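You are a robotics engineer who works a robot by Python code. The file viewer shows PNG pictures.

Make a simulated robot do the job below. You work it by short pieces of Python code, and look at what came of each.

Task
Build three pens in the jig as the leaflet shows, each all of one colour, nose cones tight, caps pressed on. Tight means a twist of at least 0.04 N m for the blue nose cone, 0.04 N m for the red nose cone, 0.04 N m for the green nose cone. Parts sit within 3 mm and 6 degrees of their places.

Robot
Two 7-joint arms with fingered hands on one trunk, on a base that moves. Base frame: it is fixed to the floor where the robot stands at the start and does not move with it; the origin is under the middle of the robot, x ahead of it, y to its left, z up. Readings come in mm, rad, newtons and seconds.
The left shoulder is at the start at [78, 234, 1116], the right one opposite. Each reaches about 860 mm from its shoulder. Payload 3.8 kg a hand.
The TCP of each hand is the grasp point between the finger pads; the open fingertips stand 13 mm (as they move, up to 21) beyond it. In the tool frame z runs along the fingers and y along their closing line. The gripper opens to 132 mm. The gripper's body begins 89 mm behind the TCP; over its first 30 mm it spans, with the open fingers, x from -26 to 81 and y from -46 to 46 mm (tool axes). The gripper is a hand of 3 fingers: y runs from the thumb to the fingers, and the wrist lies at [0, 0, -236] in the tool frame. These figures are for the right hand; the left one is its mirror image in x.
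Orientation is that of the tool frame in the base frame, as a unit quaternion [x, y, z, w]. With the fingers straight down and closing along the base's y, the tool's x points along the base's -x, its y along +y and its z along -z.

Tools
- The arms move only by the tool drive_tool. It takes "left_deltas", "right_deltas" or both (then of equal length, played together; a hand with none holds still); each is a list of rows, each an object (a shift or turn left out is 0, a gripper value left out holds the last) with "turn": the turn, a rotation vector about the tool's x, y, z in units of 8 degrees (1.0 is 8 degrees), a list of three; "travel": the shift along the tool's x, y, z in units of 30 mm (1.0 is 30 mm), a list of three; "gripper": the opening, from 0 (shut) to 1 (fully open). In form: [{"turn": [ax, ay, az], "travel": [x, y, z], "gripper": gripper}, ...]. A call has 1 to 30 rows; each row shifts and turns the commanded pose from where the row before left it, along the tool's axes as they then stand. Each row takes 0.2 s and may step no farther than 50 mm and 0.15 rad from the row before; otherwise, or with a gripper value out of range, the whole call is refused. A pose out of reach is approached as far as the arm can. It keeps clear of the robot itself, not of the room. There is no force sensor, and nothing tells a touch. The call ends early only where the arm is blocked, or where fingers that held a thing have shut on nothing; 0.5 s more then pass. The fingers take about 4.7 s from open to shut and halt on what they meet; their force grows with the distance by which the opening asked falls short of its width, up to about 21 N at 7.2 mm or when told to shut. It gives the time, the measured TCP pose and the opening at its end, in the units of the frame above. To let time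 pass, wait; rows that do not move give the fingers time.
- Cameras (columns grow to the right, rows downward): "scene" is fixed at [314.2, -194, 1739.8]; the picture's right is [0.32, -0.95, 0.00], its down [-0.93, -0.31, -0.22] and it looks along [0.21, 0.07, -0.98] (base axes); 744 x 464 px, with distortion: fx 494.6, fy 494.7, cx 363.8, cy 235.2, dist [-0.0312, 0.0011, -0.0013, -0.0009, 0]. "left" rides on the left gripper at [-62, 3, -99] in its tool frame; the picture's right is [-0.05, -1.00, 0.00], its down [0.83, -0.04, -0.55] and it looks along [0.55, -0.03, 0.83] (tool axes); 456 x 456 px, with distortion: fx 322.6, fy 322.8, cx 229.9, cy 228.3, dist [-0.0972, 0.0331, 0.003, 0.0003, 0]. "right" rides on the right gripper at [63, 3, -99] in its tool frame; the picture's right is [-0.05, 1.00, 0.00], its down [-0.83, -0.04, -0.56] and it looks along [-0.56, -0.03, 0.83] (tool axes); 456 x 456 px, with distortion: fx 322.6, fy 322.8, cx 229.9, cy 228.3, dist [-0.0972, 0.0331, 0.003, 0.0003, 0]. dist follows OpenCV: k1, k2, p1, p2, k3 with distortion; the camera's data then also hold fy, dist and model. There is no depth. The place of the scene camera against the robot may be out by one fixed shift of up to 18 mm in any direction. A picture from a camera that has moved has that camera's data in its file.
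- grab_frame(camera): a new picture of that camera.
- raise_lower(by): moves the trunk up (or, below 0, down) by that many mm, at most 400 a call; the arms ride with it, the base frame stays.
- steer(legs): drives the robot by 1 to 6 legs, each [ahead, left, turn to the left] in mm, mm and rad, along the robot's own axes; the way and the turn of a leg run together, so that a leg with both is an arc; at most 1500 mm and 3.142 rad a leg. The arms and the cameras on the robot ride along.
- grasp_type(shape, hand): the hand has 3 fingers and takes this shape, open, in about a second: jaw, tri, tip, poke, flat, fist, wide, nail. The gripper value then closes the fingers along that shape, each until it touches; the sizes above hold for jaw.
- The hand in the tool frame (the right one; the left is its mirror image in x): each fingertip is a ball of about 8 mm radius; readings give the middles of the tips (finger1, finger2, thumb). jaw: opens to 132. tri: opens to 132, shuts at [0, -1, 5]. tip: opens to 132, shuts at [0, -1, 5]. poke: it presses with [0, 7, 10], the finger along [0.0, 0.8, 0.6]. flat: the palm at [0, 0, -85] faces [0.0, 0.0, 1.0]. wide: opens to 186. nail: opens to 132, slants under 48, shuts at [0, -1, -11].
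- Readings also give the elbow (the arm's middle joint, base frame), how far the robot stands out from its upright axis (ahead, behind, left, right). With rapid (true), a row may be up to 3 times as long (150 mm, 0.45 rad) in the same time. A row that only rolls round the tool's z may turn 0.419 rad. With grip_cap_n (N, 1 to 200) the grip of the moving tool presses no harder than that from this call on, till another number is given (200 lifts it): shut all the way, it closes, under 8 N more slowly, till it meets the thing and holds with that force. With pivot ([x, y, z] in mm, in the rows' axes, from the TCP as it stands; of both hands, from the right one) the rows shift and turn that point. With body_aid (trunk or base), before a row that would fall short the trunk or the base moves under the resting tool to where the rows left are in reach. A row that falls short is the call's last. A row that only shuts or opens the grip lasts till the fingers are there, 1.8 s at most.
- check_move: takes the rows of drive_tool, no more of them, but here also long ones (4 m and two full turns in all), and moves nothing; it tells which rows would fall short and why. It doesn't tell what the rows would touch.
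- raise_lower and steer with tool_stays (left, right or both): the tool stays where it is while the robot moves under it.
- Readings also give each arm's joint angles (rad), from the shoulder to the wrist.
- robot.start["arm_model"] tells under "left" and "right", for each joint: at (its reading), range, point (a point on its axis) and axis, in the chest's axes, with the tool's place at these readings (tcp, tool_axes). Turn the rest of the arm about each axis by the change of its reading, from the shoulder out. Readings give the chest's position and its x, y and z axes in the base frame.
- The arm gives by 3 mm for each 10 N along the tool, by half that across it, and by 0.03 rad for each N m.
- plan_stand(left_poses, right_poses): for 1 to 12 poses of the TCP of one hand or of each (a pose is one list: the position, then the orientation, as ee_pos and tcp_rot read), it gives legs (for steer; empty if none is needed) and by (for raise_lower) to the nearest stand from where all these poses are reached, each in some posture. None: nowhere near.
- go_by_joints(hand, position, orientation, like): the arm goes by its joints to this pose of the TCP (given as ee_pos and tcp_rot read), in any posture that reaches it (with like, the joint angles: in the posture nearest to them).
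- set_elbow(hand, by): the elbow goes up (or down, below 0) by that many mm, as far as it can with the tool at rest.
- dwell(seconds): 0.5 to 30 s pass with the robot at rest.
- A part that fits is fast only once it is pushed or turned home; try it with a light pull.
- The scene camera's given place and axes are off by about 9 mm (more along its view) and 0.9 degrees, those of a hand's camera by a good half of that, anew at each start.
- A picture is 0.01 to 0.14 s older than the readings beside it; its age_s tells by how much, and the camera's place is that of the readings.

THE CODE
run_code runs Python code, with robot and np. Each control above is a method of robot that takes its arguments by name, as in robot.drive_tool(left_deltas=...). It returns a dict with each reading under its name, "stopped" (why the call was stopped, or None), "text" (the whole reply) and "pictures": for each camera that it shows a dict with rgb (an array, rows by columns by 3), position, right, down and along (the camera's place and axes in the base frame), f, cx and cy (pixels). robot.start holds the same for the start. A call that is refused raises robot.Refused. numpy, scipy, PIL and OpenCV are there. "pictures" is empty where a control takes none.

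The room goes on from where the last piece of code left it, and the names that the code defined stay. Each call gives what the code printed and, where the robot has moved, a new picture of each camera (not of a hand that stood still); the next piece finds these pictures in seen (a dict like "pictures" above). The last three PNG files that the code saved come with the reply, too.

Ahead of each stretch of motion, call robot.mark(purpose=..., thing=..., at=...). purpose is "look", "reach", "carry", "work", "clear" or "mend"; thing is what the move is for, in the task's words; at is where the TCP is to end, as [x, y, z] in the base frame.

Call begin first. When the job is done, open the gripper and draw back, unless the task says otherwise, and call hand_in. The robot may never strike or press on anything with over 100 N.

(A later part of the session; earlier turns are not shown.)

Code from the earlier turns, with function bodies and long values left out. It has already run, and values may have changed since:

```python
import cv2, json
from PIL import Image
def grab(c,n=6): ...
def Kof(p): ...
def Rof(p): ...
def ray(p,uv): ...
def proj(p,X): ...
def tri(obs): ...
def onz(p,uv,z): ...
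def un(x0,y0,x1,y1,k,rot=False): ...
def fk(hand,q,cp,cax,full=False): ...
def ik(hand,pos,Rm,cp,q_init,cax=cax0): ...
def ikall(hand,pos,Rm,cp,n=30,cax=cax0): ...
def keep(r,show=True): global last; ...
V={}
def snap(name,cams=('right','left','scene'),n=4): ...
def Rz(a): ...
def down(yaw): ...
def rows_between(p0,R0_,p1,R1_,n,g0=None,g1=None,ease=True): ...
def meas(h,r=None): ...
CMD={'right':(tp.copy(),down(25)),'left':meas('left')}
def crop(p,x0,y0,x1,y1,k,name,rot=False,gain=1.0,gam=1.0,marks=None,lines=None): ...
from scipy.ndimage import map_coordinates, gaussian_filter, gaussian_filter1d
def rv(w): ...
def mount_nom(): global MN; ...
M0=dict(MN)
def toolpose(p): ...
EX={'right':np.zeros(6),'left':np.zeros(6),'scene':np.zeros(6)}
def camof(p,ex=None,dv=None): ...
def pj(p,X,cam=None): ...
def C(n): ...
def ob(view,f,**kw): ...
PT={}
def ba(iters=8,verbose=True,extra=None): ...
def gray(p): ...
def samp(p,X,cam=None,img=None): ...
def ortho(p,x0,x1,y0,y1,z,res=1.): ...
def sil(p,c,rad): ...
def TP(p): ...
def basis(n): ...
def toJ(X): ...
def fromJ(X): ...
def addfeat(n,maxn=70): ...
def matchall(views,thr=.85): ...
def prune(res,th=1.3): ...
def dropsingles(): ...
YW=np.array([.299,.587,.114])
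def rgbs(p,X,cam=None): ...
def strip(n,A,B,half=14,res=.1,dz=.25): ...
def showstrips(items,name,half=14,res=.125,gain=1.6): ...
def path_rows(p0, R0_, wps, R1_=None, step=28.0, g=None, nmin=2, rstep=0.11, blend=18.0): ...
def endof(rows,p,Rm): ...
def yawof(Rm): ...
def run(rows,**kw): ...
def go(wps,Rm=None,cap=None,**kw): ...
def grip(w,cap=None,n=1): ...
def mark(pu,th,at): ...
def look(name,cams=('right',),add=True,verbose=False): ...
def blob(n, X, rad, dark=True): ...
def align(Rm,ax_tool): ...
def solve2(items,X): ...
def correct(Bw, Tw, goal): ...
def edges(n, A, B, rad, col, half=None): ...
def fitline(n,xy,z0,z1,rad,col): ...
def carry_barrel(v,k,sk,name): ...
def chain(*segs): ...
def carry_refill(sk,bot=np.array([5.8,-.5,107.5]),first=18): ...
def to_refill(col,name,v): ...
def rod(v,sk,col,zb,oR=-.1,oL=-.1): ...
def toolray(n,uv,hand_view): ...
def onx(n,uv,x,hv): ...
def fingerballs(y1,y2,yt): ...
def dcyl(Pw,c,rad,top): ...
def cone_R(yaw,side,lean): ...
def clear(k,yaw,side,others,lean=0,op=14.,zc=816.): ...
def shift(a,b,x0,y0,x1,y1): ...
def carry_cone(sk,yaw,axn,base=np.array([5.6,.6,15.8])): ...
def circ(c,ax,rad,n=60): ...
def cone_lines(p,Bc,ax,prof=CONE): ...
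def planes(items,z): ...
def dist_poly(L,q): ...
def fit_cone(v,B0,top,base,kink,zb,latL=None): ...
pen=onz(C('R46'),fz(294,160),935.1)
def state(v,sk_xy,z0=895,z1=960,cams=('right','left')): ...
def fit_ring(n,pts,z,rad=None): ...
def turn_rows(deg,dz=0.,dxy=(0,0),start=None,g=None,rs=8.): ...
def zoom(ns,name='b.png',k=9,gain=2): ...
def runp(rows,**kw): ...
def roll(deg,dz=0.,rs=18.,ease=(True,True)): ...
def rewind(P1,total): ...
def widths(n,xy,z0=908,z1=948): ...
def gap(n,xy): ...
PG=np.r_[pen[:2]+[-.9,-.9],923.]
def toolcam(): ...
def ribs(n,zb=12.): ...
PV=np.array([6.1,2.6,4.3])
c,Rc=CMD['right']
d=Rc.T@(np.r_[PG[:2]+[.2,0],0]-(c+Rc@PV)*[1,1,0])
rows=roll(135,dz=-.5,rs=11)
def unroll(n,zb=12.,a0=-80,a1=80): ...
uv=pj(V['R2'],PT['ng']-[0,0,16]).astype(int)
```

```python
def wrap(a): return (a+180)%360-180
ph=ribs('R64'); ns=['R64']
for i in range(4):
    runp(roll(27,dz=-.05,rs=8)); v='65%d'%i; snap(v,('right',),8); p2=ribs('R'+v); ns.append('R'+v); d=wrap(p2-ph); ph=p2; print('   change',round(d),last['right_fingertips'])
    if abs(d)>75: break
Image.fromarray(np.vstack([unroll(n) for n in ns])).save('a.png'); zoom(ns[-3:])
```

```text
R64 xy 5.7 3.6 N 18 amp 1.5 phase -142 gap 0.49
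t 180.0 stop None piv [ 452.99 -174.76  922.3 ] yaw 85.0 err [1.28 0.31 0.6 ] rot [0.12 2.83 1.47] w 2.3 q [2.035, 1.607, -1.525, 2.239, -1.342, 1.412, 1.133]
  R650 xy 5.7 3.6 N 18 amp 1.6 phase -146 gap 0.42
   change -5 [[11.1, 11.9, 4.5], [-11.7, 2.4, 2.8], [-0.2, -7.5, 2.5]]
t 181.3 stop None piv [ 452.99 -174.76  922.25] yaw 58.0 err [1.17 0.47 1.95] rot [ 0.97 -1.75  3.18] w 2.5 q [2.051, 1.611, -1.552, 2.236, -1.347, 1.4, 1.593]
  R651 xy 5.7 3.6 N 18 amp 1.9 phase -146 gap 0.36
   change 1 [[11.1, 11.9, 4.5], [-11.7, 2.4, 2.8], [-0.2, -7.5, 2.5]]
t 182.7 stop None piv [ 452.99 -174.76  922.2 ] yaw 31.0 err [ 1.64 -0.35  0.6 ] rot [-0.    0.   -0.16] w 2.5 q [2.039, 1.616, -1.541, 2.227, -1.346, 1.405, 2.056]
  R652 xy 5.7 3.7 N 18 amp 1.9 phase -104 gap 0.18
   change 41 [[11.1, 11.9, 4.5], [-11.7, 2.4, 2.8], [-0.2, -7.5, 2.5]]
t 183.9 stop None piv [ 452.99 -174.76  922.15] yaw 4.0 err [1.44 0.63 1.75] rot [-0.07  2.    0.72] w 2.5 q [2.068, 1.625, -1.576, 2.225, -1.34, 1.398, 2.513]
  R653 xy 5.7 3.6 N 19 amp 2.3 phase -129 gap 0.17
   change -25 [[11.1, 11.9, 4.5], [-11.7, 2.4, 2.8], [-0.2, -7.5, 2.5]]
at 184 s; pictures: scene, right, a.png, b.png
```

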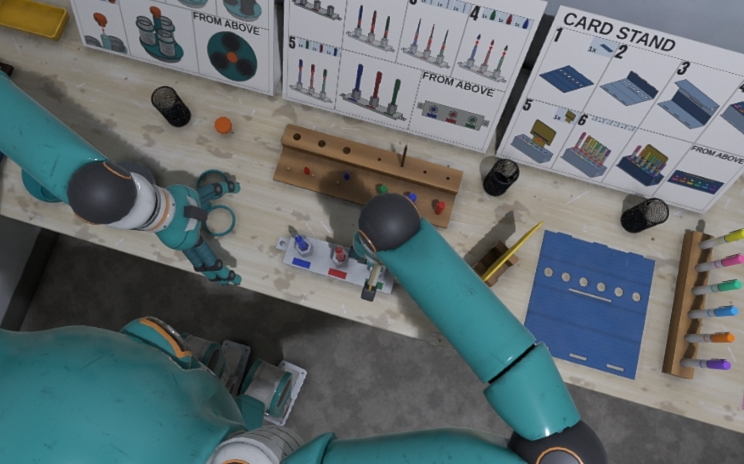

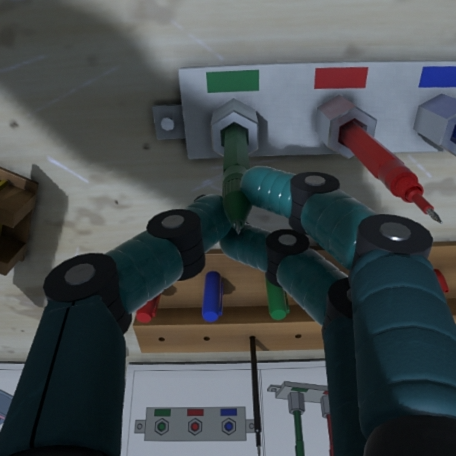

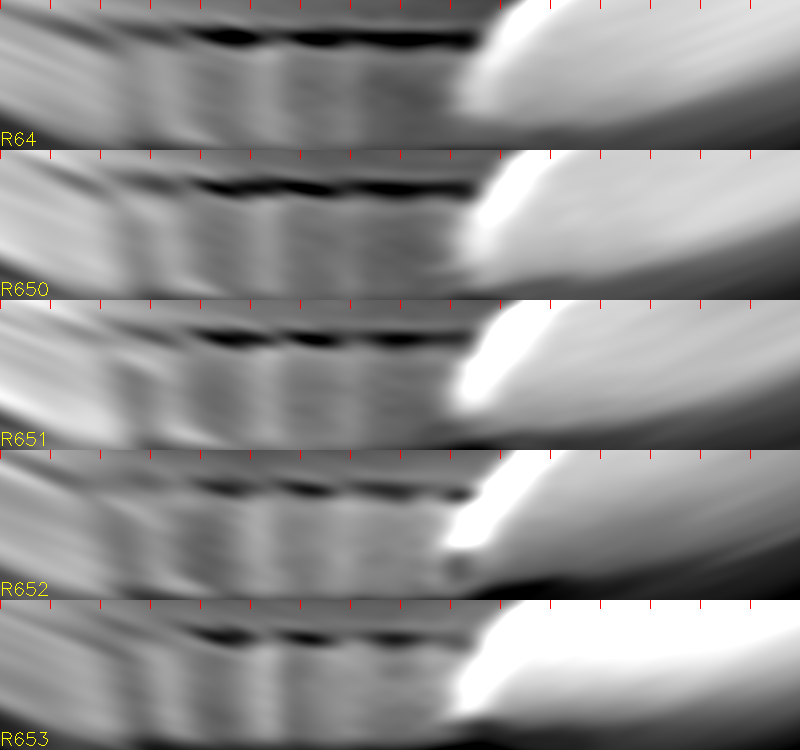

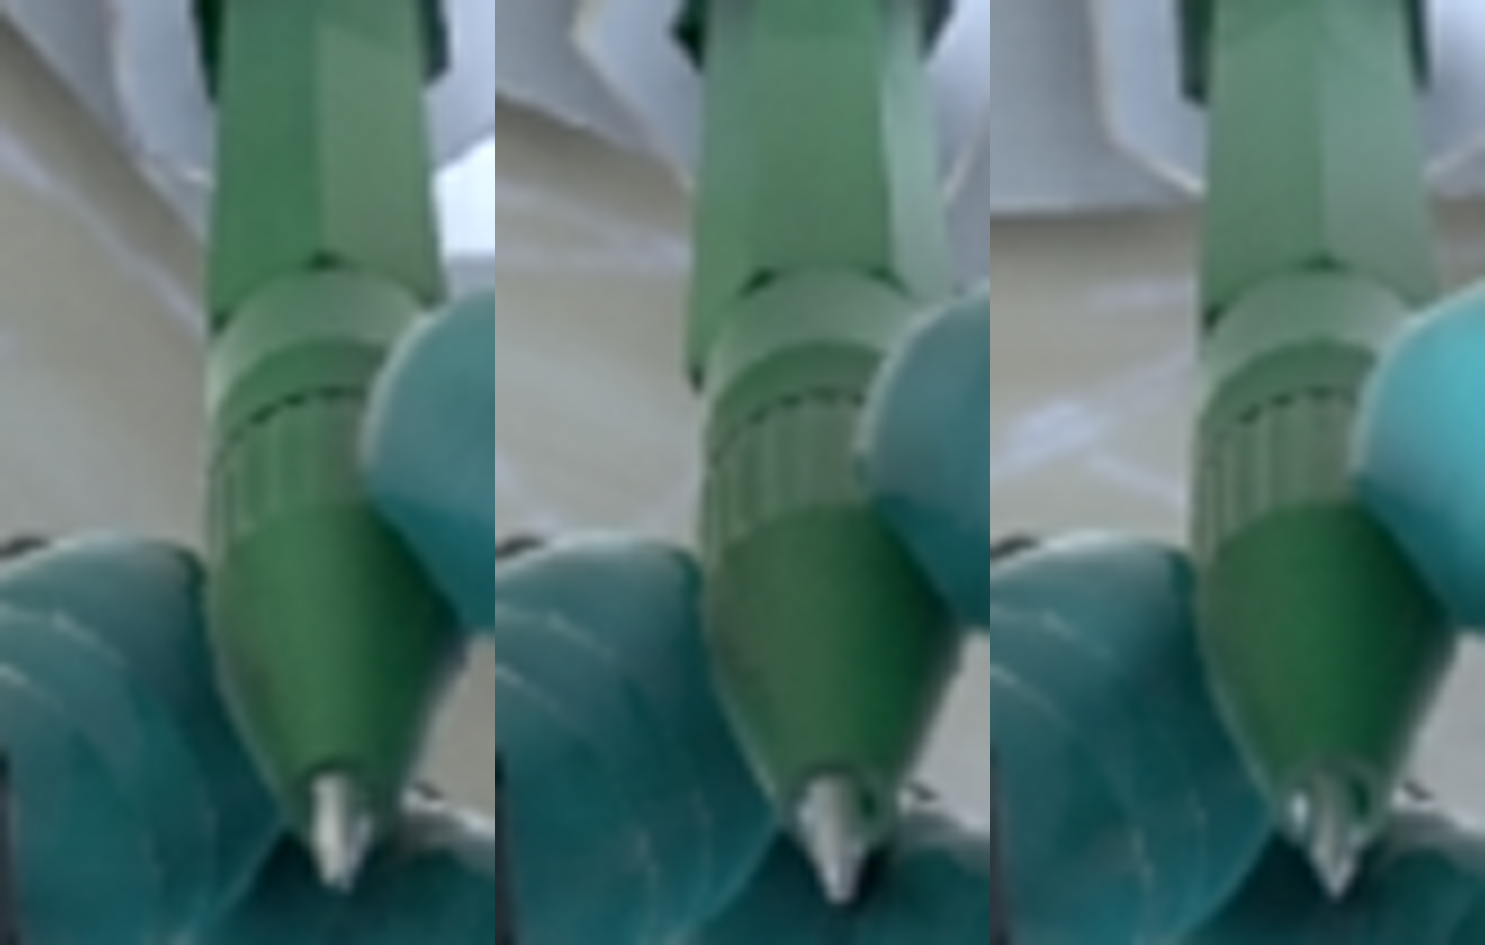

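```python
def ribs(n,zb=12.):
    p=V[n]; cam=toolcam(); a=p['avg']; Yl=a.mean(2); th=np.radians(np.arange(-78,12,1.5))
    def S(x,y,h,rad,th):
        uv=pj(p,np.stack(np.broadcast_arrays(x+rad*np.cos(th),y+rad*np.sin(th),zb-h),-1),cam); return map_coordinates(Yl,[uv[...,1],uv[...,0]],order=1)
    xs,ys=np.meshgrid(np.arange(2,10,.07),np.arange(-3,6,.07),indexing='ij'); X=xs[...,None];Y=ys[...,None]
    c0=S(X,Y,0,5.85,th); sc=(np.minimum(S(X,Y,0,6.45,th),S(X,Y,0,5.25,th))/(c0+3)); sc=np.log(sc+1e-3).mean(-1); i=np.unravel_index(sc.argmax(),sc.shape); x,y=xs[i],ys[i]
    th2=np.radians(np.arange(-62,9,.5)); band=np.array([S(x,y,h,5.7,th2) for h in np.arange(2.5,8.6,.5)]).mean(0)
    d=(band/gaussian_filter1d(band,14)-1)*np.hanning(len(band))**.5; F=(d*np.exp(-20j*(th2+.6))).sum()
    hs=np.arange(-3.5,3.6,.1); prof=np.array([S(x,y,h,5.85,np.radians(np.arange(-36,1,1.))).mean() for h in hs]); bgl=np.linspace(prof[:5].mean(),prof[-5:].mean(),len(hs))
    g_=(1-prof/bgl).sum()*.1; print(' ',n,'xy %.1f %.1f amp %.1f phase %d gap %.2f'%(x,y,abs(F),np.degrees(np.angle(F)),g_))
    p['cone']=(x,y,g_); return np.degrees(np.angle(F))
def recentre(rows,v):
    # pivot about the cone where it now lies in the pinch, and bring that onto the pen's axis in the first row
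    global PV
    x,y,_=V['R'+v]['cone']; PV=np.array([6.2,float(np.clip(y-.5,-.5,3.2)),4.3]); c,Rc=CMD['right']; d=Rc.T@(np.r_[PG[:2],0]-(c+Rc@PV)*[1,1,0])
    rows[0]['travel']=[float(d[0]/30),float(d[1]/30),rows[0].get('travel',[0,0,0])[2]]; return rows
grip(16); PV=np.array([6.5,.9,4.3])
PG=np.r_[pen[:2]+[-.9,-.9],921.5]
rewind(PG,200)
grip(0,cap=10,n=3); snap('66',('right',),8); ph=ribs('R66'); ns=['R66']
for i in range(7):
    rows=roll(27,dz=-.03,rs=8)
    runp(recentre(rows,'66') if i==0 else rows); v='67%d'%i; snap(v,('right',),8); p2=ribs('R'+v); ns.append('R'+v); d=wrap(p2-ph); ph=p2; print('   change',round(d),last['right_fingertips'])
    if abs(d)>75 and i>0: break
Image.fromarray(np.vstack([unroll(n) for n in ns])).save('a.png'); zoom(ns[-3:])
```

```text
t 185.1 stop None cmd [ 459.26 -176.93  926.45] err [1.44 0.93 1.85] rot [1.93 2.07 0.72] w 15.6 q [2.068, 1.625, -1.576, 2.225, -1.34, 1.398, 2.513]
  tips [[11.6, 17.8, 4.8], [-12.0, 15.0, 5.1], [0.3, -17.0, 3.8]]
t 188.7 stop None piv [ 452.79 -174.76  921.5 ] yaw 204.0 err [0.81 0.58 0.1 ] rot [-3.5  -2.79  4.64] w 16.5 q [1.953, 1.648, -1.443, 2.278, -1.356, 1.426, -0.946]
t 190.2 stop None cmd [ 446.49 -176.58  925.8 ] err [ 0.71  0.68 -0.  ] rot [-1.54 -2.37  0.73] w 1.6 q [1.953, 1.648, -1.443, 2.278, -1.356, 1.424, -0.941]
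  tips [[11.8, 11.6, 6.1], [-12.2, 2.4, 3.5], [0.4, -8.3, 2.3]]
  R66 xy 5.6 -3.0 amp 1.0 phase 134 gap -0.05
t 191.6 stop None piv [ 452.79 -174.76  921.47] yaw 177.0 err [0.53 0.93 0.33] rot [ 1.89 -4.05 -7.13] w 1.5 q [2.004, 1.648, -1.494, 2.278, -1.349, 1.41, -0.466]
  R670 xy 6.3 2.7 amp 2.0 phase -112 gap 0.20
   change 113 [[11.8, 11.6, 6.1], [-12.2, 2.4, 3.5], [0.4, -8.3, 2.3]]
t 193.1 stop None piv [ 452.79 -174.76  921.44] yaw 150.0 err [0.63 0.99 1.26] rot [-1.55 -5.79  0.18] w 1.5 q [1.995, 1.637, -1.48, 2.281, -1.354, 1.415, 0.016]
  R671 xy 7.0 -3.0 amp 1.3 phase 151 gap 0.23
   change -96 [[11.8, 11.6, 6.1], [-12.2, 2.4, 3.5], [0.4, -8.3, 2.3]]
at 193 s; pictures: scene, right, a.png, b.png
```

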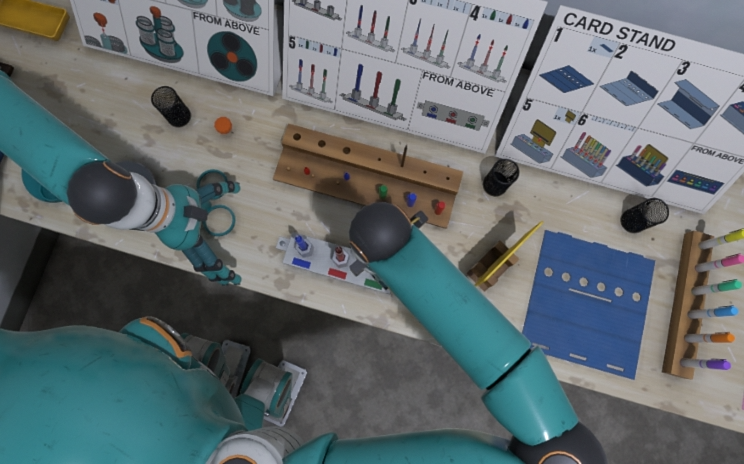

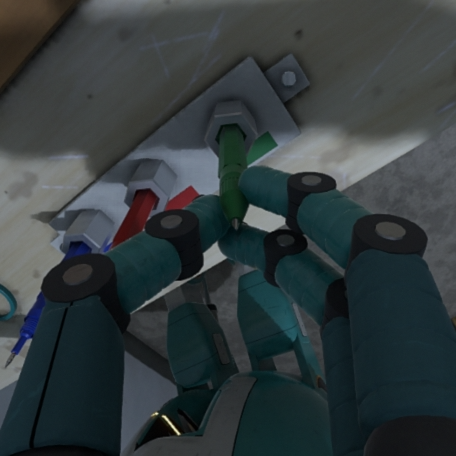

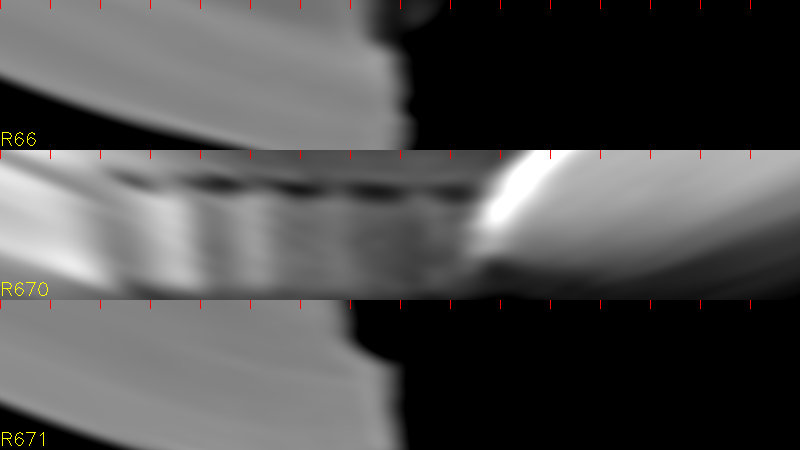

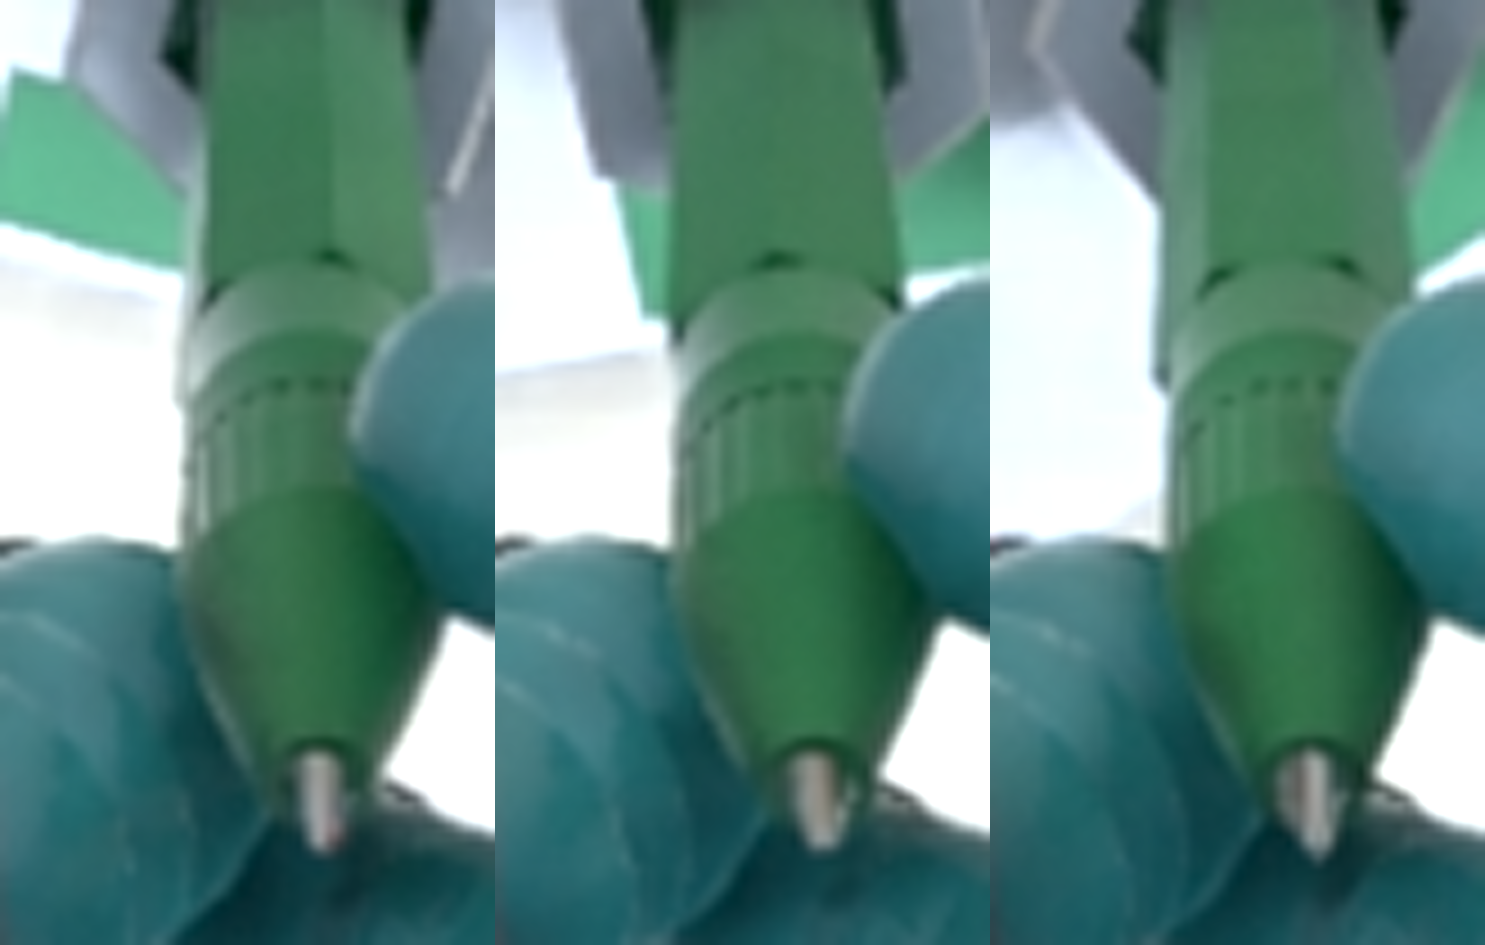

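```python
def locate(n,zb=12.):
    p=V[n]; cam=toolcam(); Yl=p['avg'].mean(2); th=np.radians(np.arange(-58,12,1.5))
    def S(x,y,h,rad,th,o=1):
        uv=pj(p,np.stack(np.broadcast_arrays(x+rad*np.cos(th),y+rad*np.sin(th),zb-h),-1),cam); return map_coordinates(Yl,[uv[...,1],uv[...,0]],order=o)
    xs,ys=np.meshgrid(np.arange(4,8,.05),np.arange(-.5,5,.05),indexing='ij'); X=xs[...,None];Y=ys[...,None]
    sc=np.clip(np.log(np.minimum(S(X,Y,0,6.4,th),S(X,Y,0,5.3,th))/(S(X,Y,0,5.85,th)+1)+1e-3),0,2).mean(-1); i=np.unravel_index(sc.argmax(),sc.shape)
    return xs[i],ys[i],S
def ribs(n):
    x,y,S=locate(n)
    th2=np.radians(np.arange(-62,9,.5)); band=np.array([S(x,y,h,5.7,th2) for h in np.arange(2.5,8.6,.5)]).mean(0)
    d=(band/gaussian_filter1d(band,14)-1)*np.hanning(len(band))**.5; F=(d*np.exp(-20j*(th2+.6))).sum()
    hs=np.arange(-3.5,3.6,.1); prof=np.array([S(x,y,h,5.85,np.radians(np.arange(-36,1,1.))).mean() for h in hs]); bgl=np.linspace(prof[:5].mean(),prof[-5:].mean(),len(hs))
    g_=(1-prof/bgl).sum()*.1; print(' ',n,'xy %.1f %.1f amp %.1f phase %d gap %.2f'%(x,y,abs(F),np.degrees(np.angle(F)),g_))
    V[n]['cone']=(x,y,g_); return np.degrees(np.angle(F))
def unroll(n,a0=-80,a1=40):
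    x,y,S=locate(n); U=S(x,y,np.arange(-4,11,.1)[:,None],5.75,np.radians(np.arange(a0,a1,.2))[None,:],3)
    U=U/np.median(U[60:120,100:350]); im=np.clip((U-.55)*300,0,255).astype(np.uint8); im=np.dstack([im]*3).copy()
    for a in range(a0,a1,10): cv2.line(im,((a-a0)*5,0),((a-a0)*5,8),(255,0,0),1)
    cv2.putText(im,n,(0,145),0,.6,(255,255,0),1); return im
for n in('R66','R670','R671'): ph=ribs(n)
ns=['R66','R670','R671']
for i in range(5):
    rows=roll(27,dz=-.08,rs=8)
    runp(recentre(rows,'671') if i==0 else rows); v='68%d'%i; snap(v,('right',),8); p2=ribs('R'+v); ns.append('R'+v); d=wrap(p2-ph); ph=p2; print('   change',round(d),last['right_fingertips'])
    if abs(d)>75: break
Image.fromarray(np.vstack([unroll(n) for n in ns])).save('a.png'); zoom(ns[-3:])
```

```text
R66 xy 6.2 2.4 amp 1.9 phase 70 gap 0.11
  R670 xy 6.2 2.5 amp 2.1 phase -156 gap 0.20
  R671 xy 6.2 2.3 amp 1.5 phase 170 gap 0.05
t 194.5 stop None piv [ 452.79 -174.76  921.36] yaw 123.0 err [2.33 0.85 0.34] rot [ 0.8  -2.71  0.95] w 0.4 q [2.04, 1.62, -1.538, 2.265, -1.349, 1.4, 0.483]
  R680 xy 6.2 2.3 amp 1.4 phase -45 gap -0.03
   change 144 [[11.8, 11.5, 6.1], [-12.2, 2.4, 3.5], [-0.3, -7.7, 3.9]]
at 195 s; pictures: scene, right, a.png, b.png
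```

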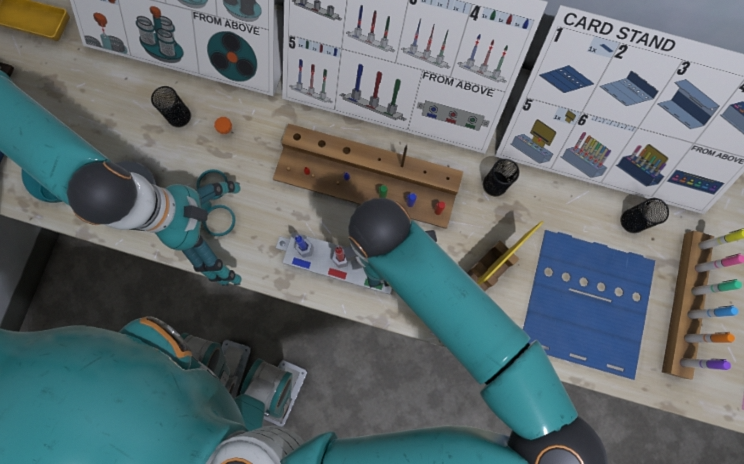

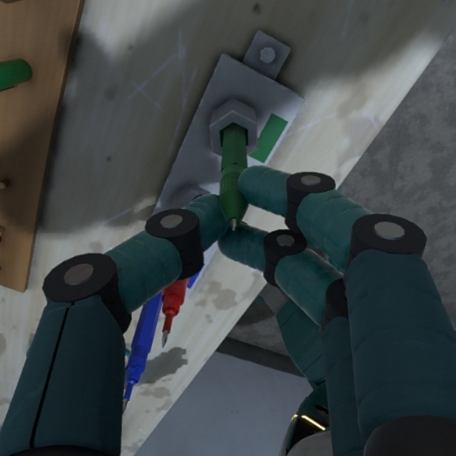

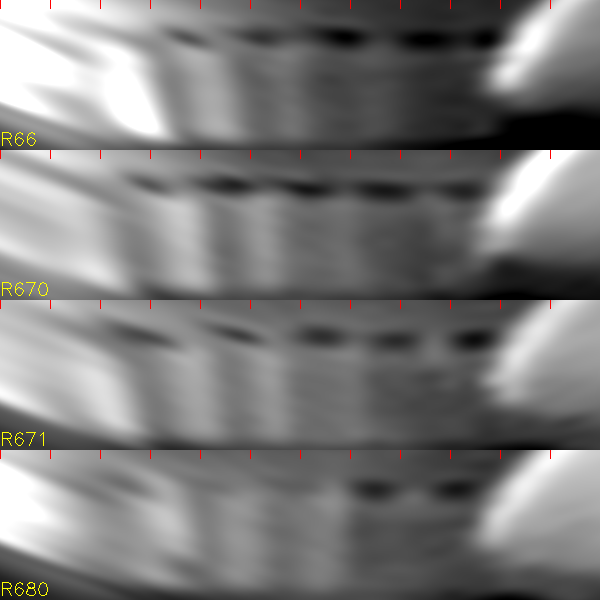

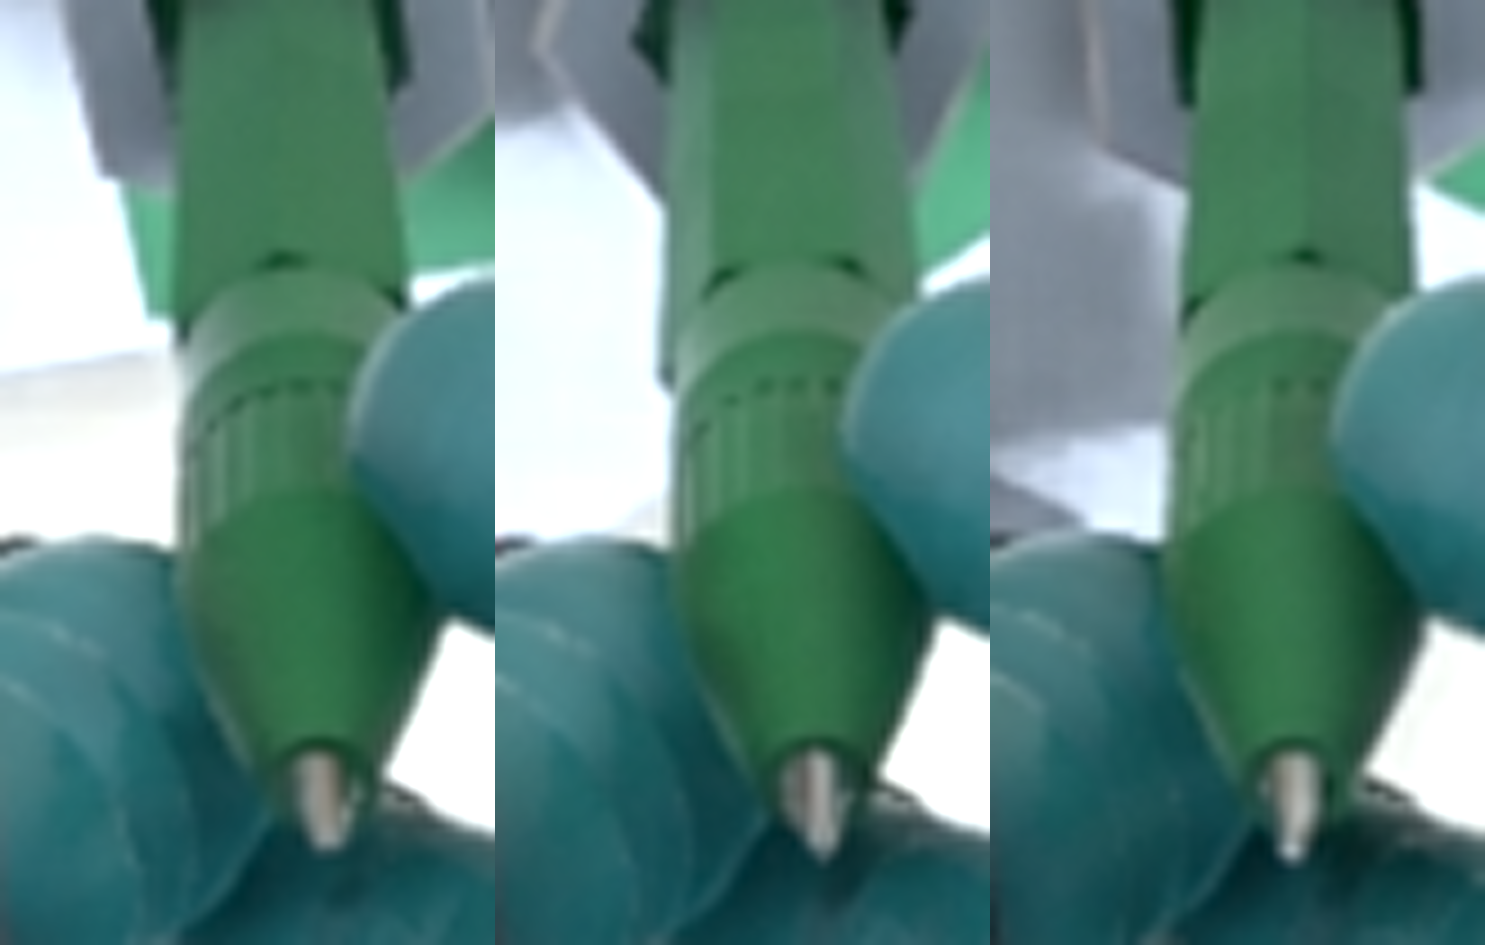

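```python
def steps(v0,pre,deg,n,cap=None):
    ph=ribs('R'+v0); ns=['R'+v0]; ds=[]
    for i in range(n):
        rows=[{'turn':[0,0,deg/8]}] if deg<=8 else roll(deg,rs=8)
        runp(rows,**({'grip_cap_n':cap} if cap else {})); v=pre+str(i); snap(v,('right',),8); p2=ribs('R'+v); ns.append('R'+v); ds.append(wrap(p2-ph)); ph=p2; print('   change',round(ds[-1]),last['right_fingertips'])
    return ns,ds
ns,ds=steps('680','69',24,3,cap=16)
Image.fromarray(np.vstack([unroll(n) for n in ns])).save('a.png'); zoom(ns[-3:])
```

```text
R680 xy 6.2 2.3 amp 1.4 phase -45 gap -0.03
t 195.7 stop None piv [ 452.79 -174.76  921.36] yaw 99.0 err [0.85 1.05 1.44] rot [-1.08 -4.34 -0.87] w 0.4 q [2.032, 1.613, -1.527, 2.255, -1.351, 1.405, 0.901]
  R690 xy 6.4 2.4 amp 2.0 phase 160 gap 0.02
   change -154 [[11.8, 11.5, 6.1], [-12.2, -0.5, 1.7], [-0.3, -7.7, 3.9]]
t 196.8 stop None piv [ 452.79 -174.76  921.36] yaw 75.0 err [0.11 2.65 2.44] rot [3.17 2.43 1.3 ] w 0.5 q [2.023, 1.607, -1.517, 2.243, -1.344, 1.408, 1.311]
  R691 xy 7.4 2.1 amp 0.7 phase 139 gap 0.09
   change -21 [[11.8, 11.5, 6.1], [-12.2, -0.5, 1.7], [0.1, -5.9, 3.1]]
t 198.0 stop None piv [ 452.79 -174.76  921.36] yaw 51.0 err [1.87 2.71 1.84] rot [ 5.33 -1.89 -7.07] w 0.1 q [2.051, 1.609, -1.555, 2.236, -1.344, 1.395, 1.724]
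  R692 xy 6.3 3.0 amp 0.1 phase -155 gap 0.36
   change 64 [[11.2, 9.9, 6.6], [-12.4, 1.0, 2.6], [0.0, -5.3, 1.9]]
at 198 s; pictures: scene, right, a.png, b.png
```

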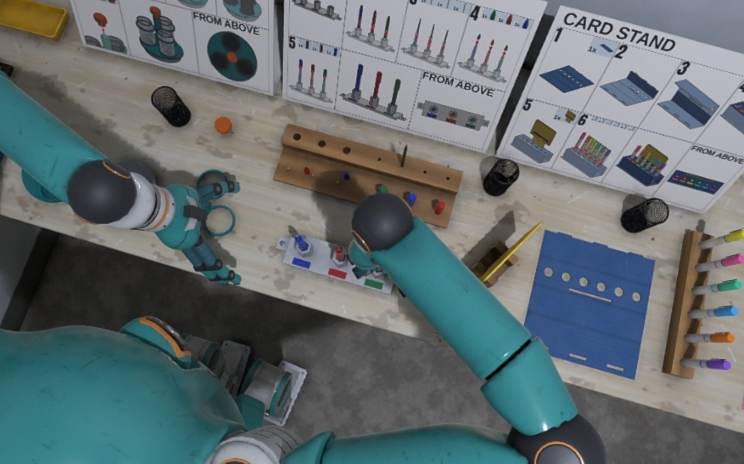

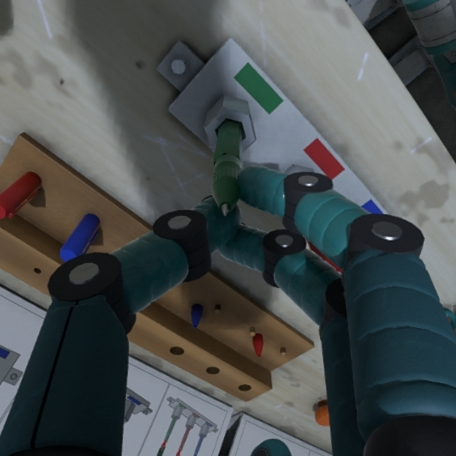

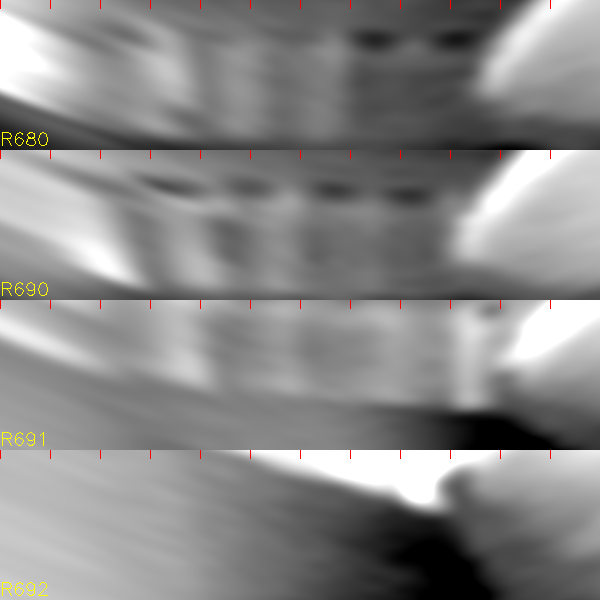

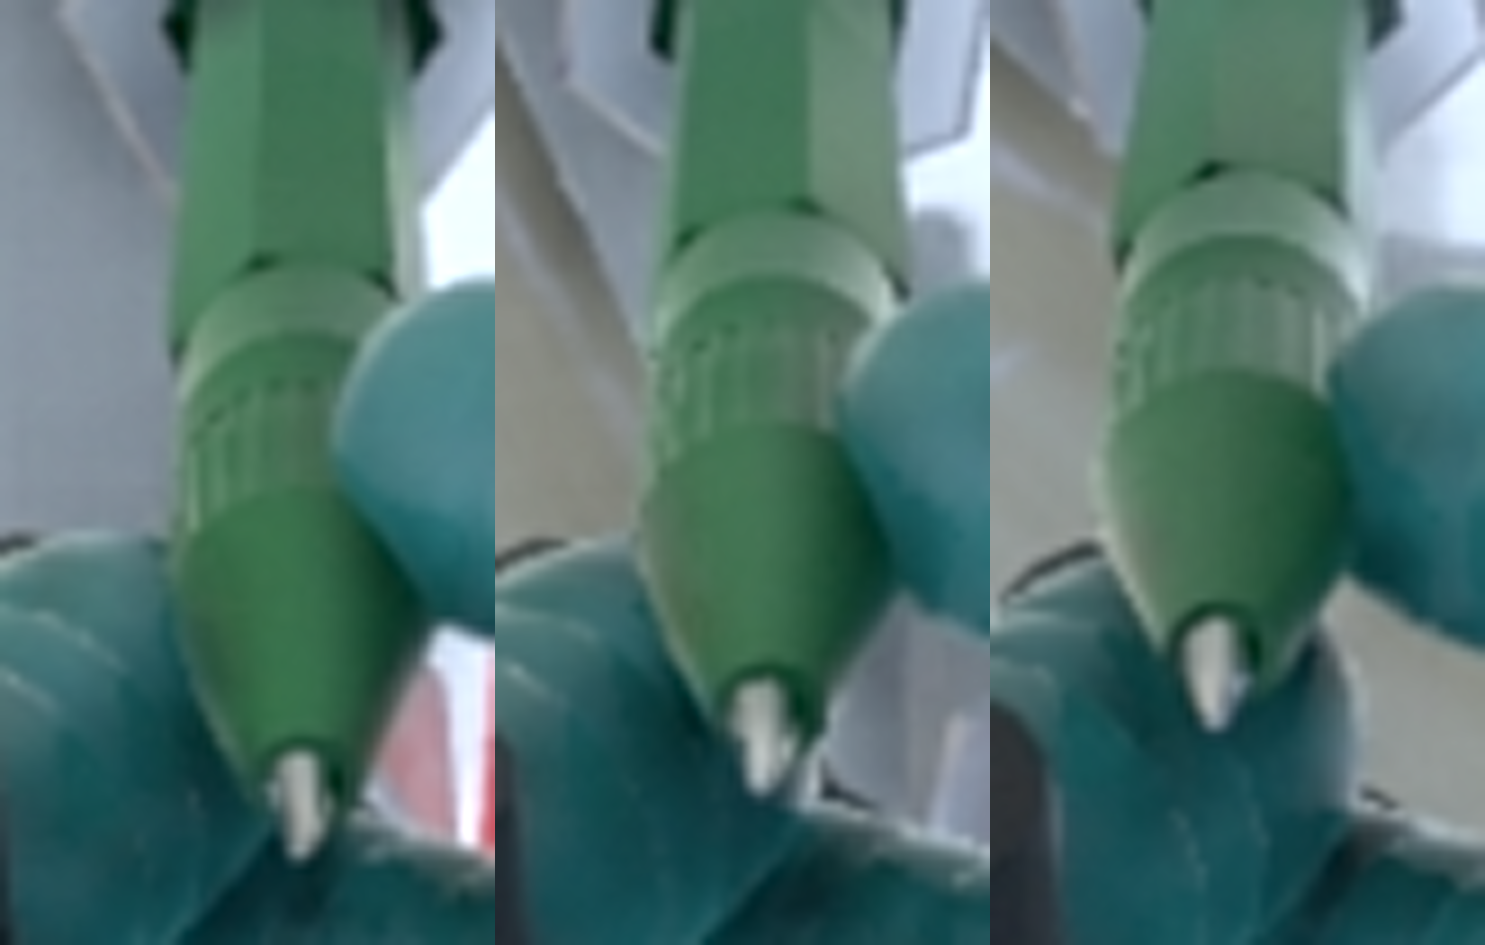

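```python
grip(16); look('70',('right','left'),add=False)
def locate(n,zb=12.):
    p=V[n]; cam=toolcam(); Yl=p['avg'].mean(2); th=np.radians(np.arange(-58,12,1.5))
    def S(x,y,h,rad,th,o=1):
        uv=pj(p,np.stack(np.broadcast_arrays(x+rad*np.cos(th),y+rad*np.sin(th),zb-h),-1),cam); return map_coordinates(Yl,[uv[...,1],uv[...,0]],order=o)
    x0,y0,w=p.get('hint',(6,2.2,2.7))
    xs,ys=np.meshgrid(np.arange(x0-min(w,2),x0+min(w,2),.05),np.arange(y0-w,y0+w,.05),indexing='ij'); X=xs[...,None];Y=ys[...,None]
    sc=np.clip(np.log(np.minimum(S(X,Y,0,6.4,th),S(X,Y,0,5.3,th))/(S(X,Y,0,5.85,th)+1)+1e-3),0,2).mean(-1)
    sc+=.5*np.clip(np.log(S(X,Y,10.2,6.2,th)/S(X,Y,10.2,5.5,th)),-.3,.3).mean(-1)
    i=np.unravel_index(sc.argmax(),sc.shape)
    return xs[i],ys[i],S
V['R691']['hint']=(9.3,.8,1.3); V['R692']['hint']=(11.6,-.8,1.3)
for n in('R66','R670','R671','R680','R690','R691','R692','R70'):
    ph=ribs(n); y=yawof(V[n]['r']['cmd'][1]); print('     cone angle mod 18 (cw +): %.1f'%((-ph/20-y)%18))
Image.fromarray(np.vstack([unroll(n) for n in('R671','R680','R690','R691','R692','R70')])).save('a.png'); zoom(['R690','R70'])
showstrips([(n,np.r_[PT['sg'][:2],835],np.r_[PT['sg'][:2],955]) for n in('R70','L70')],'c.png',half=16,res=.12)
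```

```text
t 199.1 stop None cmd [ 458.13 -171.11  925.66] err [-0.23  1.01  1.44] rot [ 5.33 -1.89 -2.59] w 17.2 q [2.051, 1.613, -1.555, 2.236, -1.346, 1.396, 1.719]
  tips [[11.7, 17.2, 4.5], [-12.6, 14.7, 4.8], [0.1, -18.1, 3.9]]
R70 n 33 tcp [ 458.07 -170.1   927.21] z [0.98 2.89] yaw 50.78 dv [ 0.13 -0.14  0.12 -1.19  0.73 -0.66]
L70 n 53 tcp [411.11  61.51 958.19] z [ 134.02 -368.88] yaw 110.0 dv [ 0.07  0.68 -0.49  0.93  0.07  0.2 ]
EXr [ 2.78  0.97 -7.44  3.39 -8.53 -1.51] tz 800.74
  R66 xy 6.2 2.5 amp 1.9 phase 85 gap 0.12
     cone angle mod 18 (cw +): 7.7
  R670 xy 6.1 2.4 amp 2.1 phase -168 gap 0.20
     cone angle mod 18 (cw +): 11.5
  R671 xy 6.2 2.3 amp 1.5 phase 172 gap 0.05
     cone angle mod 18 (cw +): 3.4
  R680 xy 6.1 2.2 amp 1.4 phase -57 gap -0.03
     cone angle mod 18 (cw +): 5.9
  R690 xy 6.2 2.1 amp 2.1 phase 97 gap -0.04
     cone angle mod 18 (cw +): 4.1
  R691 xy 9.2 1.2 amp 1.9 phase -104 gap -0.13
     cone angle mod 18 (cw +): 2.3
  R692 xy 11.6 0.0 amp 1.8 phase -94 gap 0.05
     cone angle mod 18 (cw +): 7.8
  R70 xy 6.1 1.8 amp 1.8 phase -86 gap -0.02
     cone angle mod 18 (cw +): 7.3
at 199 s; pictures: scene, right, a.png, b.png, c.png
```

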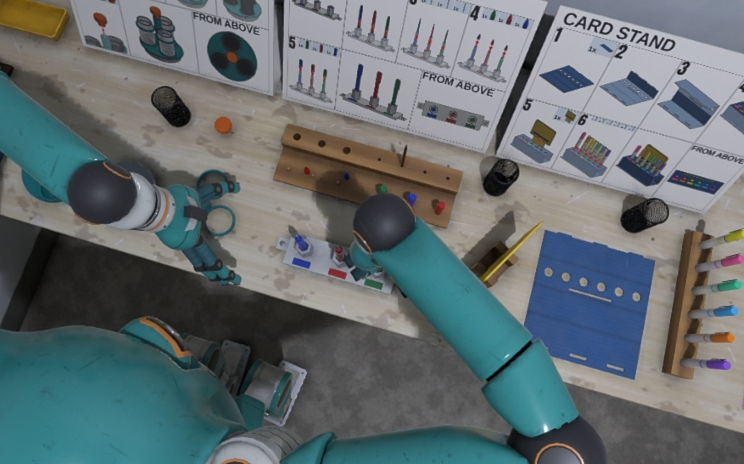

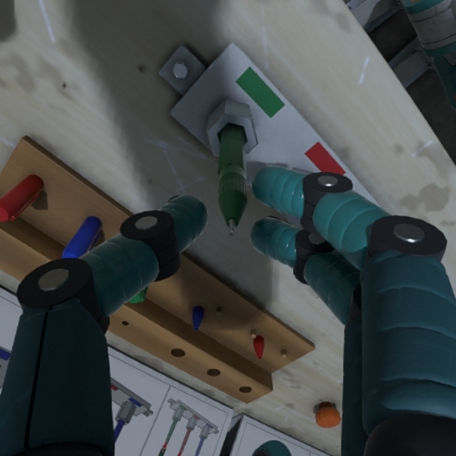

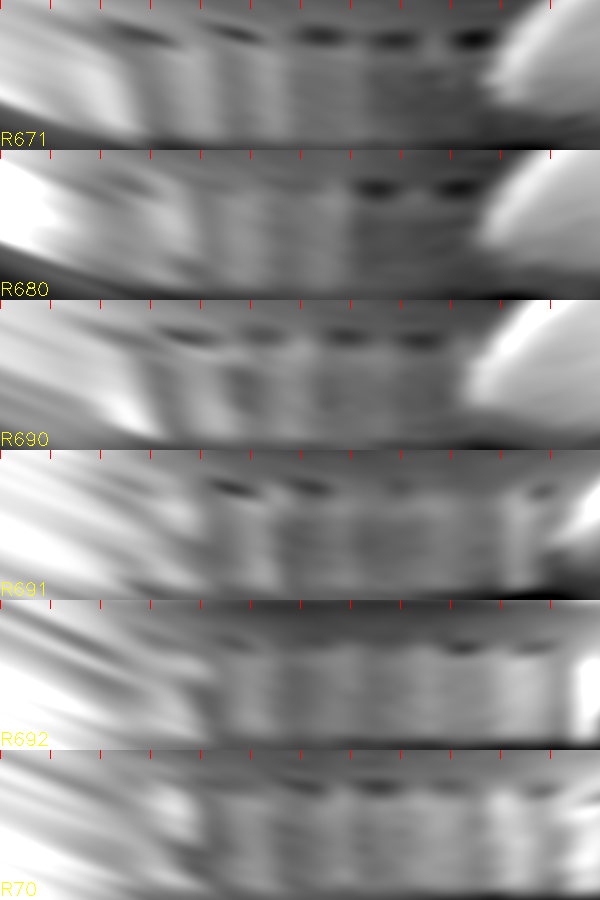

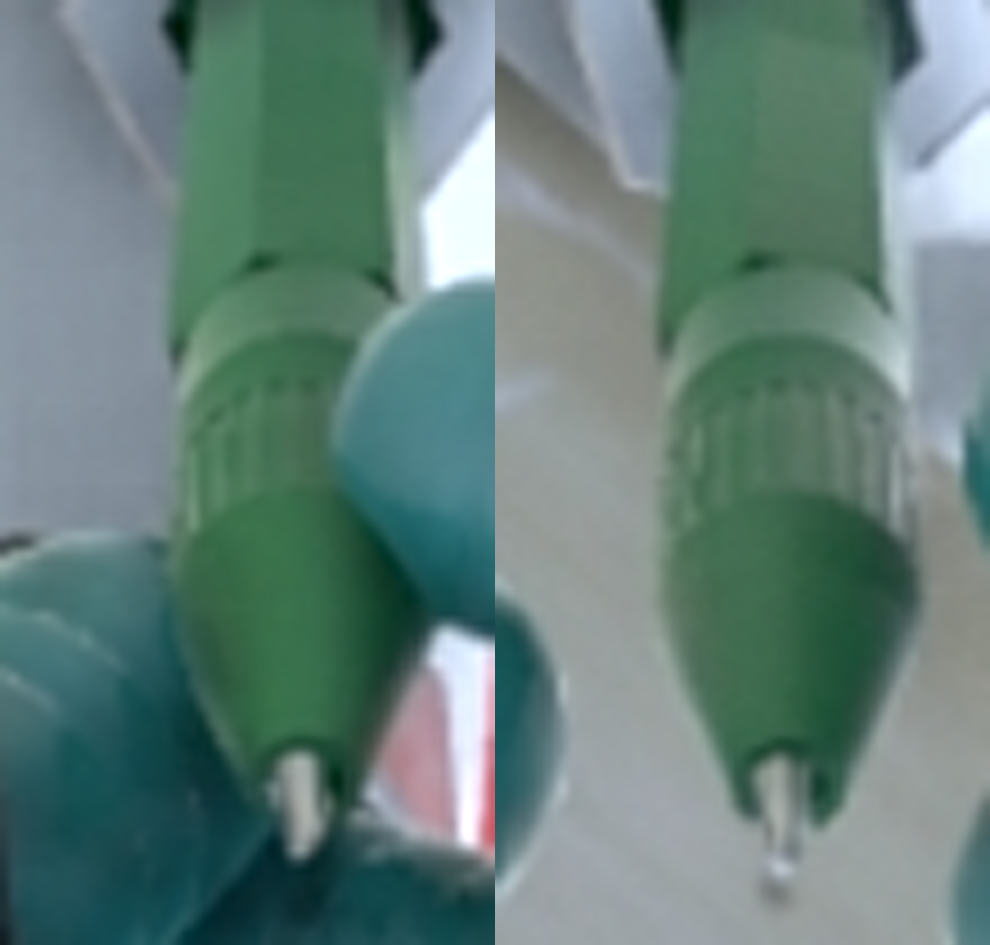

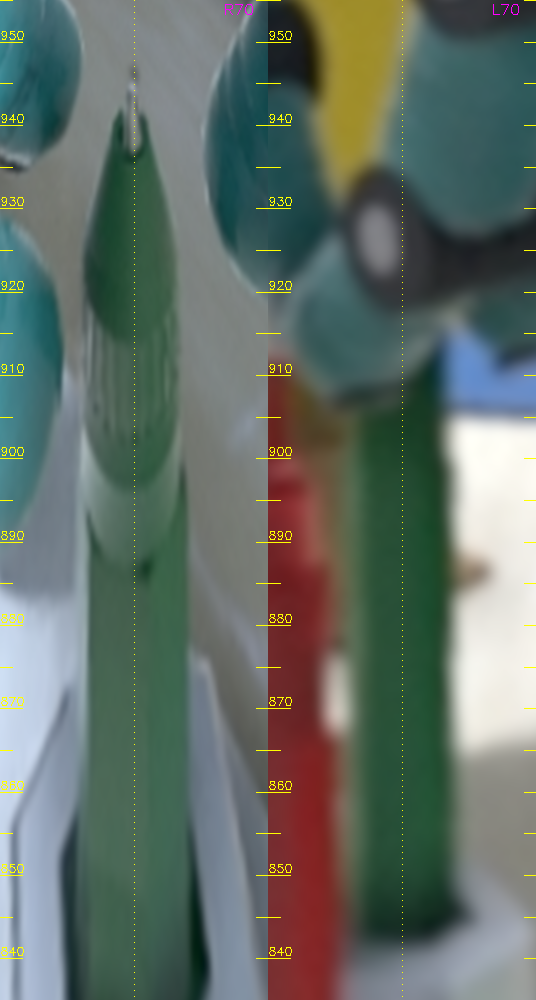

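```python
c,Rc=CMD['right']; PV=np.array([5.6,1.6,4.3])
go(c+Rc@[.5,.2,2.],nmin=1); grip(0,cap=21,n=3)
snap('71',('right',),8)
def steps(v0,pre,deg,n,cap=None,stop=None):
    ph=ribs('R'+v0); ns=['R'+v0]; ds=[]
    for i in range(n):
        rows=[{'turn':[0,0,deg/8]}] if deg<=8 else roll(deg,rs=8)
        runp(rows,**({'grip_cap_n':cap} if cap else {})); v=pre+str(i); snap(v,('right',),8); V['R'+v]['hint']=V[ns[-1]]['cone'][:2]+(1.5,)
        p2=ribs('R'+v); ns.append('R'+v); ds.append((wrap(p2-ph-60)+60)/20); ph=p2; print('   slip deg',round(ds[-1],1),last['right_fingertips'])
        if abs(V['R'+v]['cone'][0]-V[ns[0]]['cone'][0])>1.6 or (stop and sum(ds)>stop): break
    return ns,ds
ns,ds=steps('71','72',7,7,stop=24)
Image.fromarray(np.vstack([unroll(n) for n in ns])).save('a.png'); zoom([ns[0]]+ns[-2:])
```

```text
t 199.6 stop None cmd [ 457.66 -171.37  923.66] err [0.24 1.27 1.94] rot [ 5.33 -1.89 -2.59] w 16.9 q [2.046, 1.613, -1.557, 2.238, -1.351, 1.393, 1.719]
t 201.4 stop None cmd [ 457.66 -171.37  923.66] err [0.04 1.27 1.94] rot [ 5.33 -1.89 -2.59] w 2.4 q [2.046, 1.613, -1.557, 2.238, -1.349, 1.393, 1.719]
  tips [[11.9, 12.2, 6.6], [-11.4, 0.3, 1.3], [0.1, -9.3, 3.4]]
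  R71 xy 4.0 3.4 amp 1.6 phase -111 gap -0.15
t 202.0 stop None piv [ 452.89 -174.72  919.36] yaw 44.0 err [0.27 1.88 1.14] rot [ 2.6  -1.11  3.21] w 2.4 q [2.044, 1.614, -1.555, 2.236, -1.349, 1.393, 1.833]
  R720 xy 3.3 4.0 amp 1.3 phase -164 gap -0.37
   slip deg -2.6 [[11.7, 10.8, 6.2], [-11.4, 0.3, 1.3], [0.1, -9.3, 3.4]]
t 202.6 stop None piv [ 452.89 -174.72  919.36] yaw 37.0 err [0.47 2.23 0.74] rot [3.8  1.27 0.12] w 2.4 q [2.04, 1.614, -1.553, 2.234, -1.351, 1.395, 1.96]
  R721 xy 2.8 3.0 amp 2.4 phase -133 gap -0.16
   slip deg 1.6 [[11.7, 10.8, 6.2], [-11.4, 0.3, 1.3], [0.1, -9.3, 3.4]]
t 203.2 stop None piv [ 452.89 -174.72  919.36] yaw 30.0 err [1.16 1.01 2.14] rot [ 1.93  0.52 -1.13] w 2.4 q [2.037, 1.614, -1.55, 2.232, -1.349, 1.396, 2.077]
  R722 xy 3.5 3.3 amp 1.2 phase 127 gap -0.02
   slip deg -5.0 [[11.7, 10.8, 6.2], [-11.4, 0.3, 1.3], [0.1, -9.3, 3.4]]
t 203.8 stop None piv [ 452.89 -174.72  919.36] yaw 23.0 err [-0.57  1.3   0.34] rot [5.88 1.19 1.7 ] w 2.4 q [2.033, 1.616, -1.548, 2.231, -1.349, 1.396, 2.194]
  R723 xy 4.0 2.5 amp 2.2 phase 123 gap -0.06
   slip deg -0.2 [[11.7, 10.8, 6.2], [-11.4, 0.3, 1.3], [0.1, -9.3, 3.4]]
t 204.5 stop None piv [ 452.89 -174.72  919.36] yaw 16.0 err [-0.32  1.51  0.04] rot [5.67 2.81 0.22] w 2.3 q [2.032, 1.616, -1.545, 2.229, -1.349, 1.396, 2.314]
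  R724 xy 4.0 2.0 amp 1.8 phase -104 gap -0.17
   slip deg 6.6 [[12.8, 9.8, 4.6], [-11.4, 0.3, 1.3], [0.1, -9.3, 3.4]]
t 205.1 stop None piv [ 452.89 -174.72  919.36] yaw 9.0 err [1.23 1.02 0.94] rot [5.67 4.46 3.55] w 1.5 q [2.082, 1.62, -1.599, 2.227, -1.342, 1.386, 2.426]
  R725 xy 4.6 2.7 amp 1.1 phase 148 gap 0.00
   slip deg -5.3 [[12.8, 9.8, 4.6], [-11.4, -1.6, 1.3], [-0.6, -7.7, 2.8]]
t 205.7 stop None piv [ 452.89 -174.72  919.36] yaw 2.0 err [1.75 0.72 0.14] rot [ 2.07 -3.96 -0.42] w 0.9 q [2.079, 1.627, -1.595, 2.236, -1.351, 1.384, 2.555]
  R726 xy 4.7 2.4 amp 2.1 phase -157 gap 0.03
   slip deg 2.7 [[12.8, 9.8, 4.6], [-11.4, -1.6, 1.3], [-0.6, -7.7, 2.8]]
at 206 s; pictures: scene, right, a.png, b.png
```

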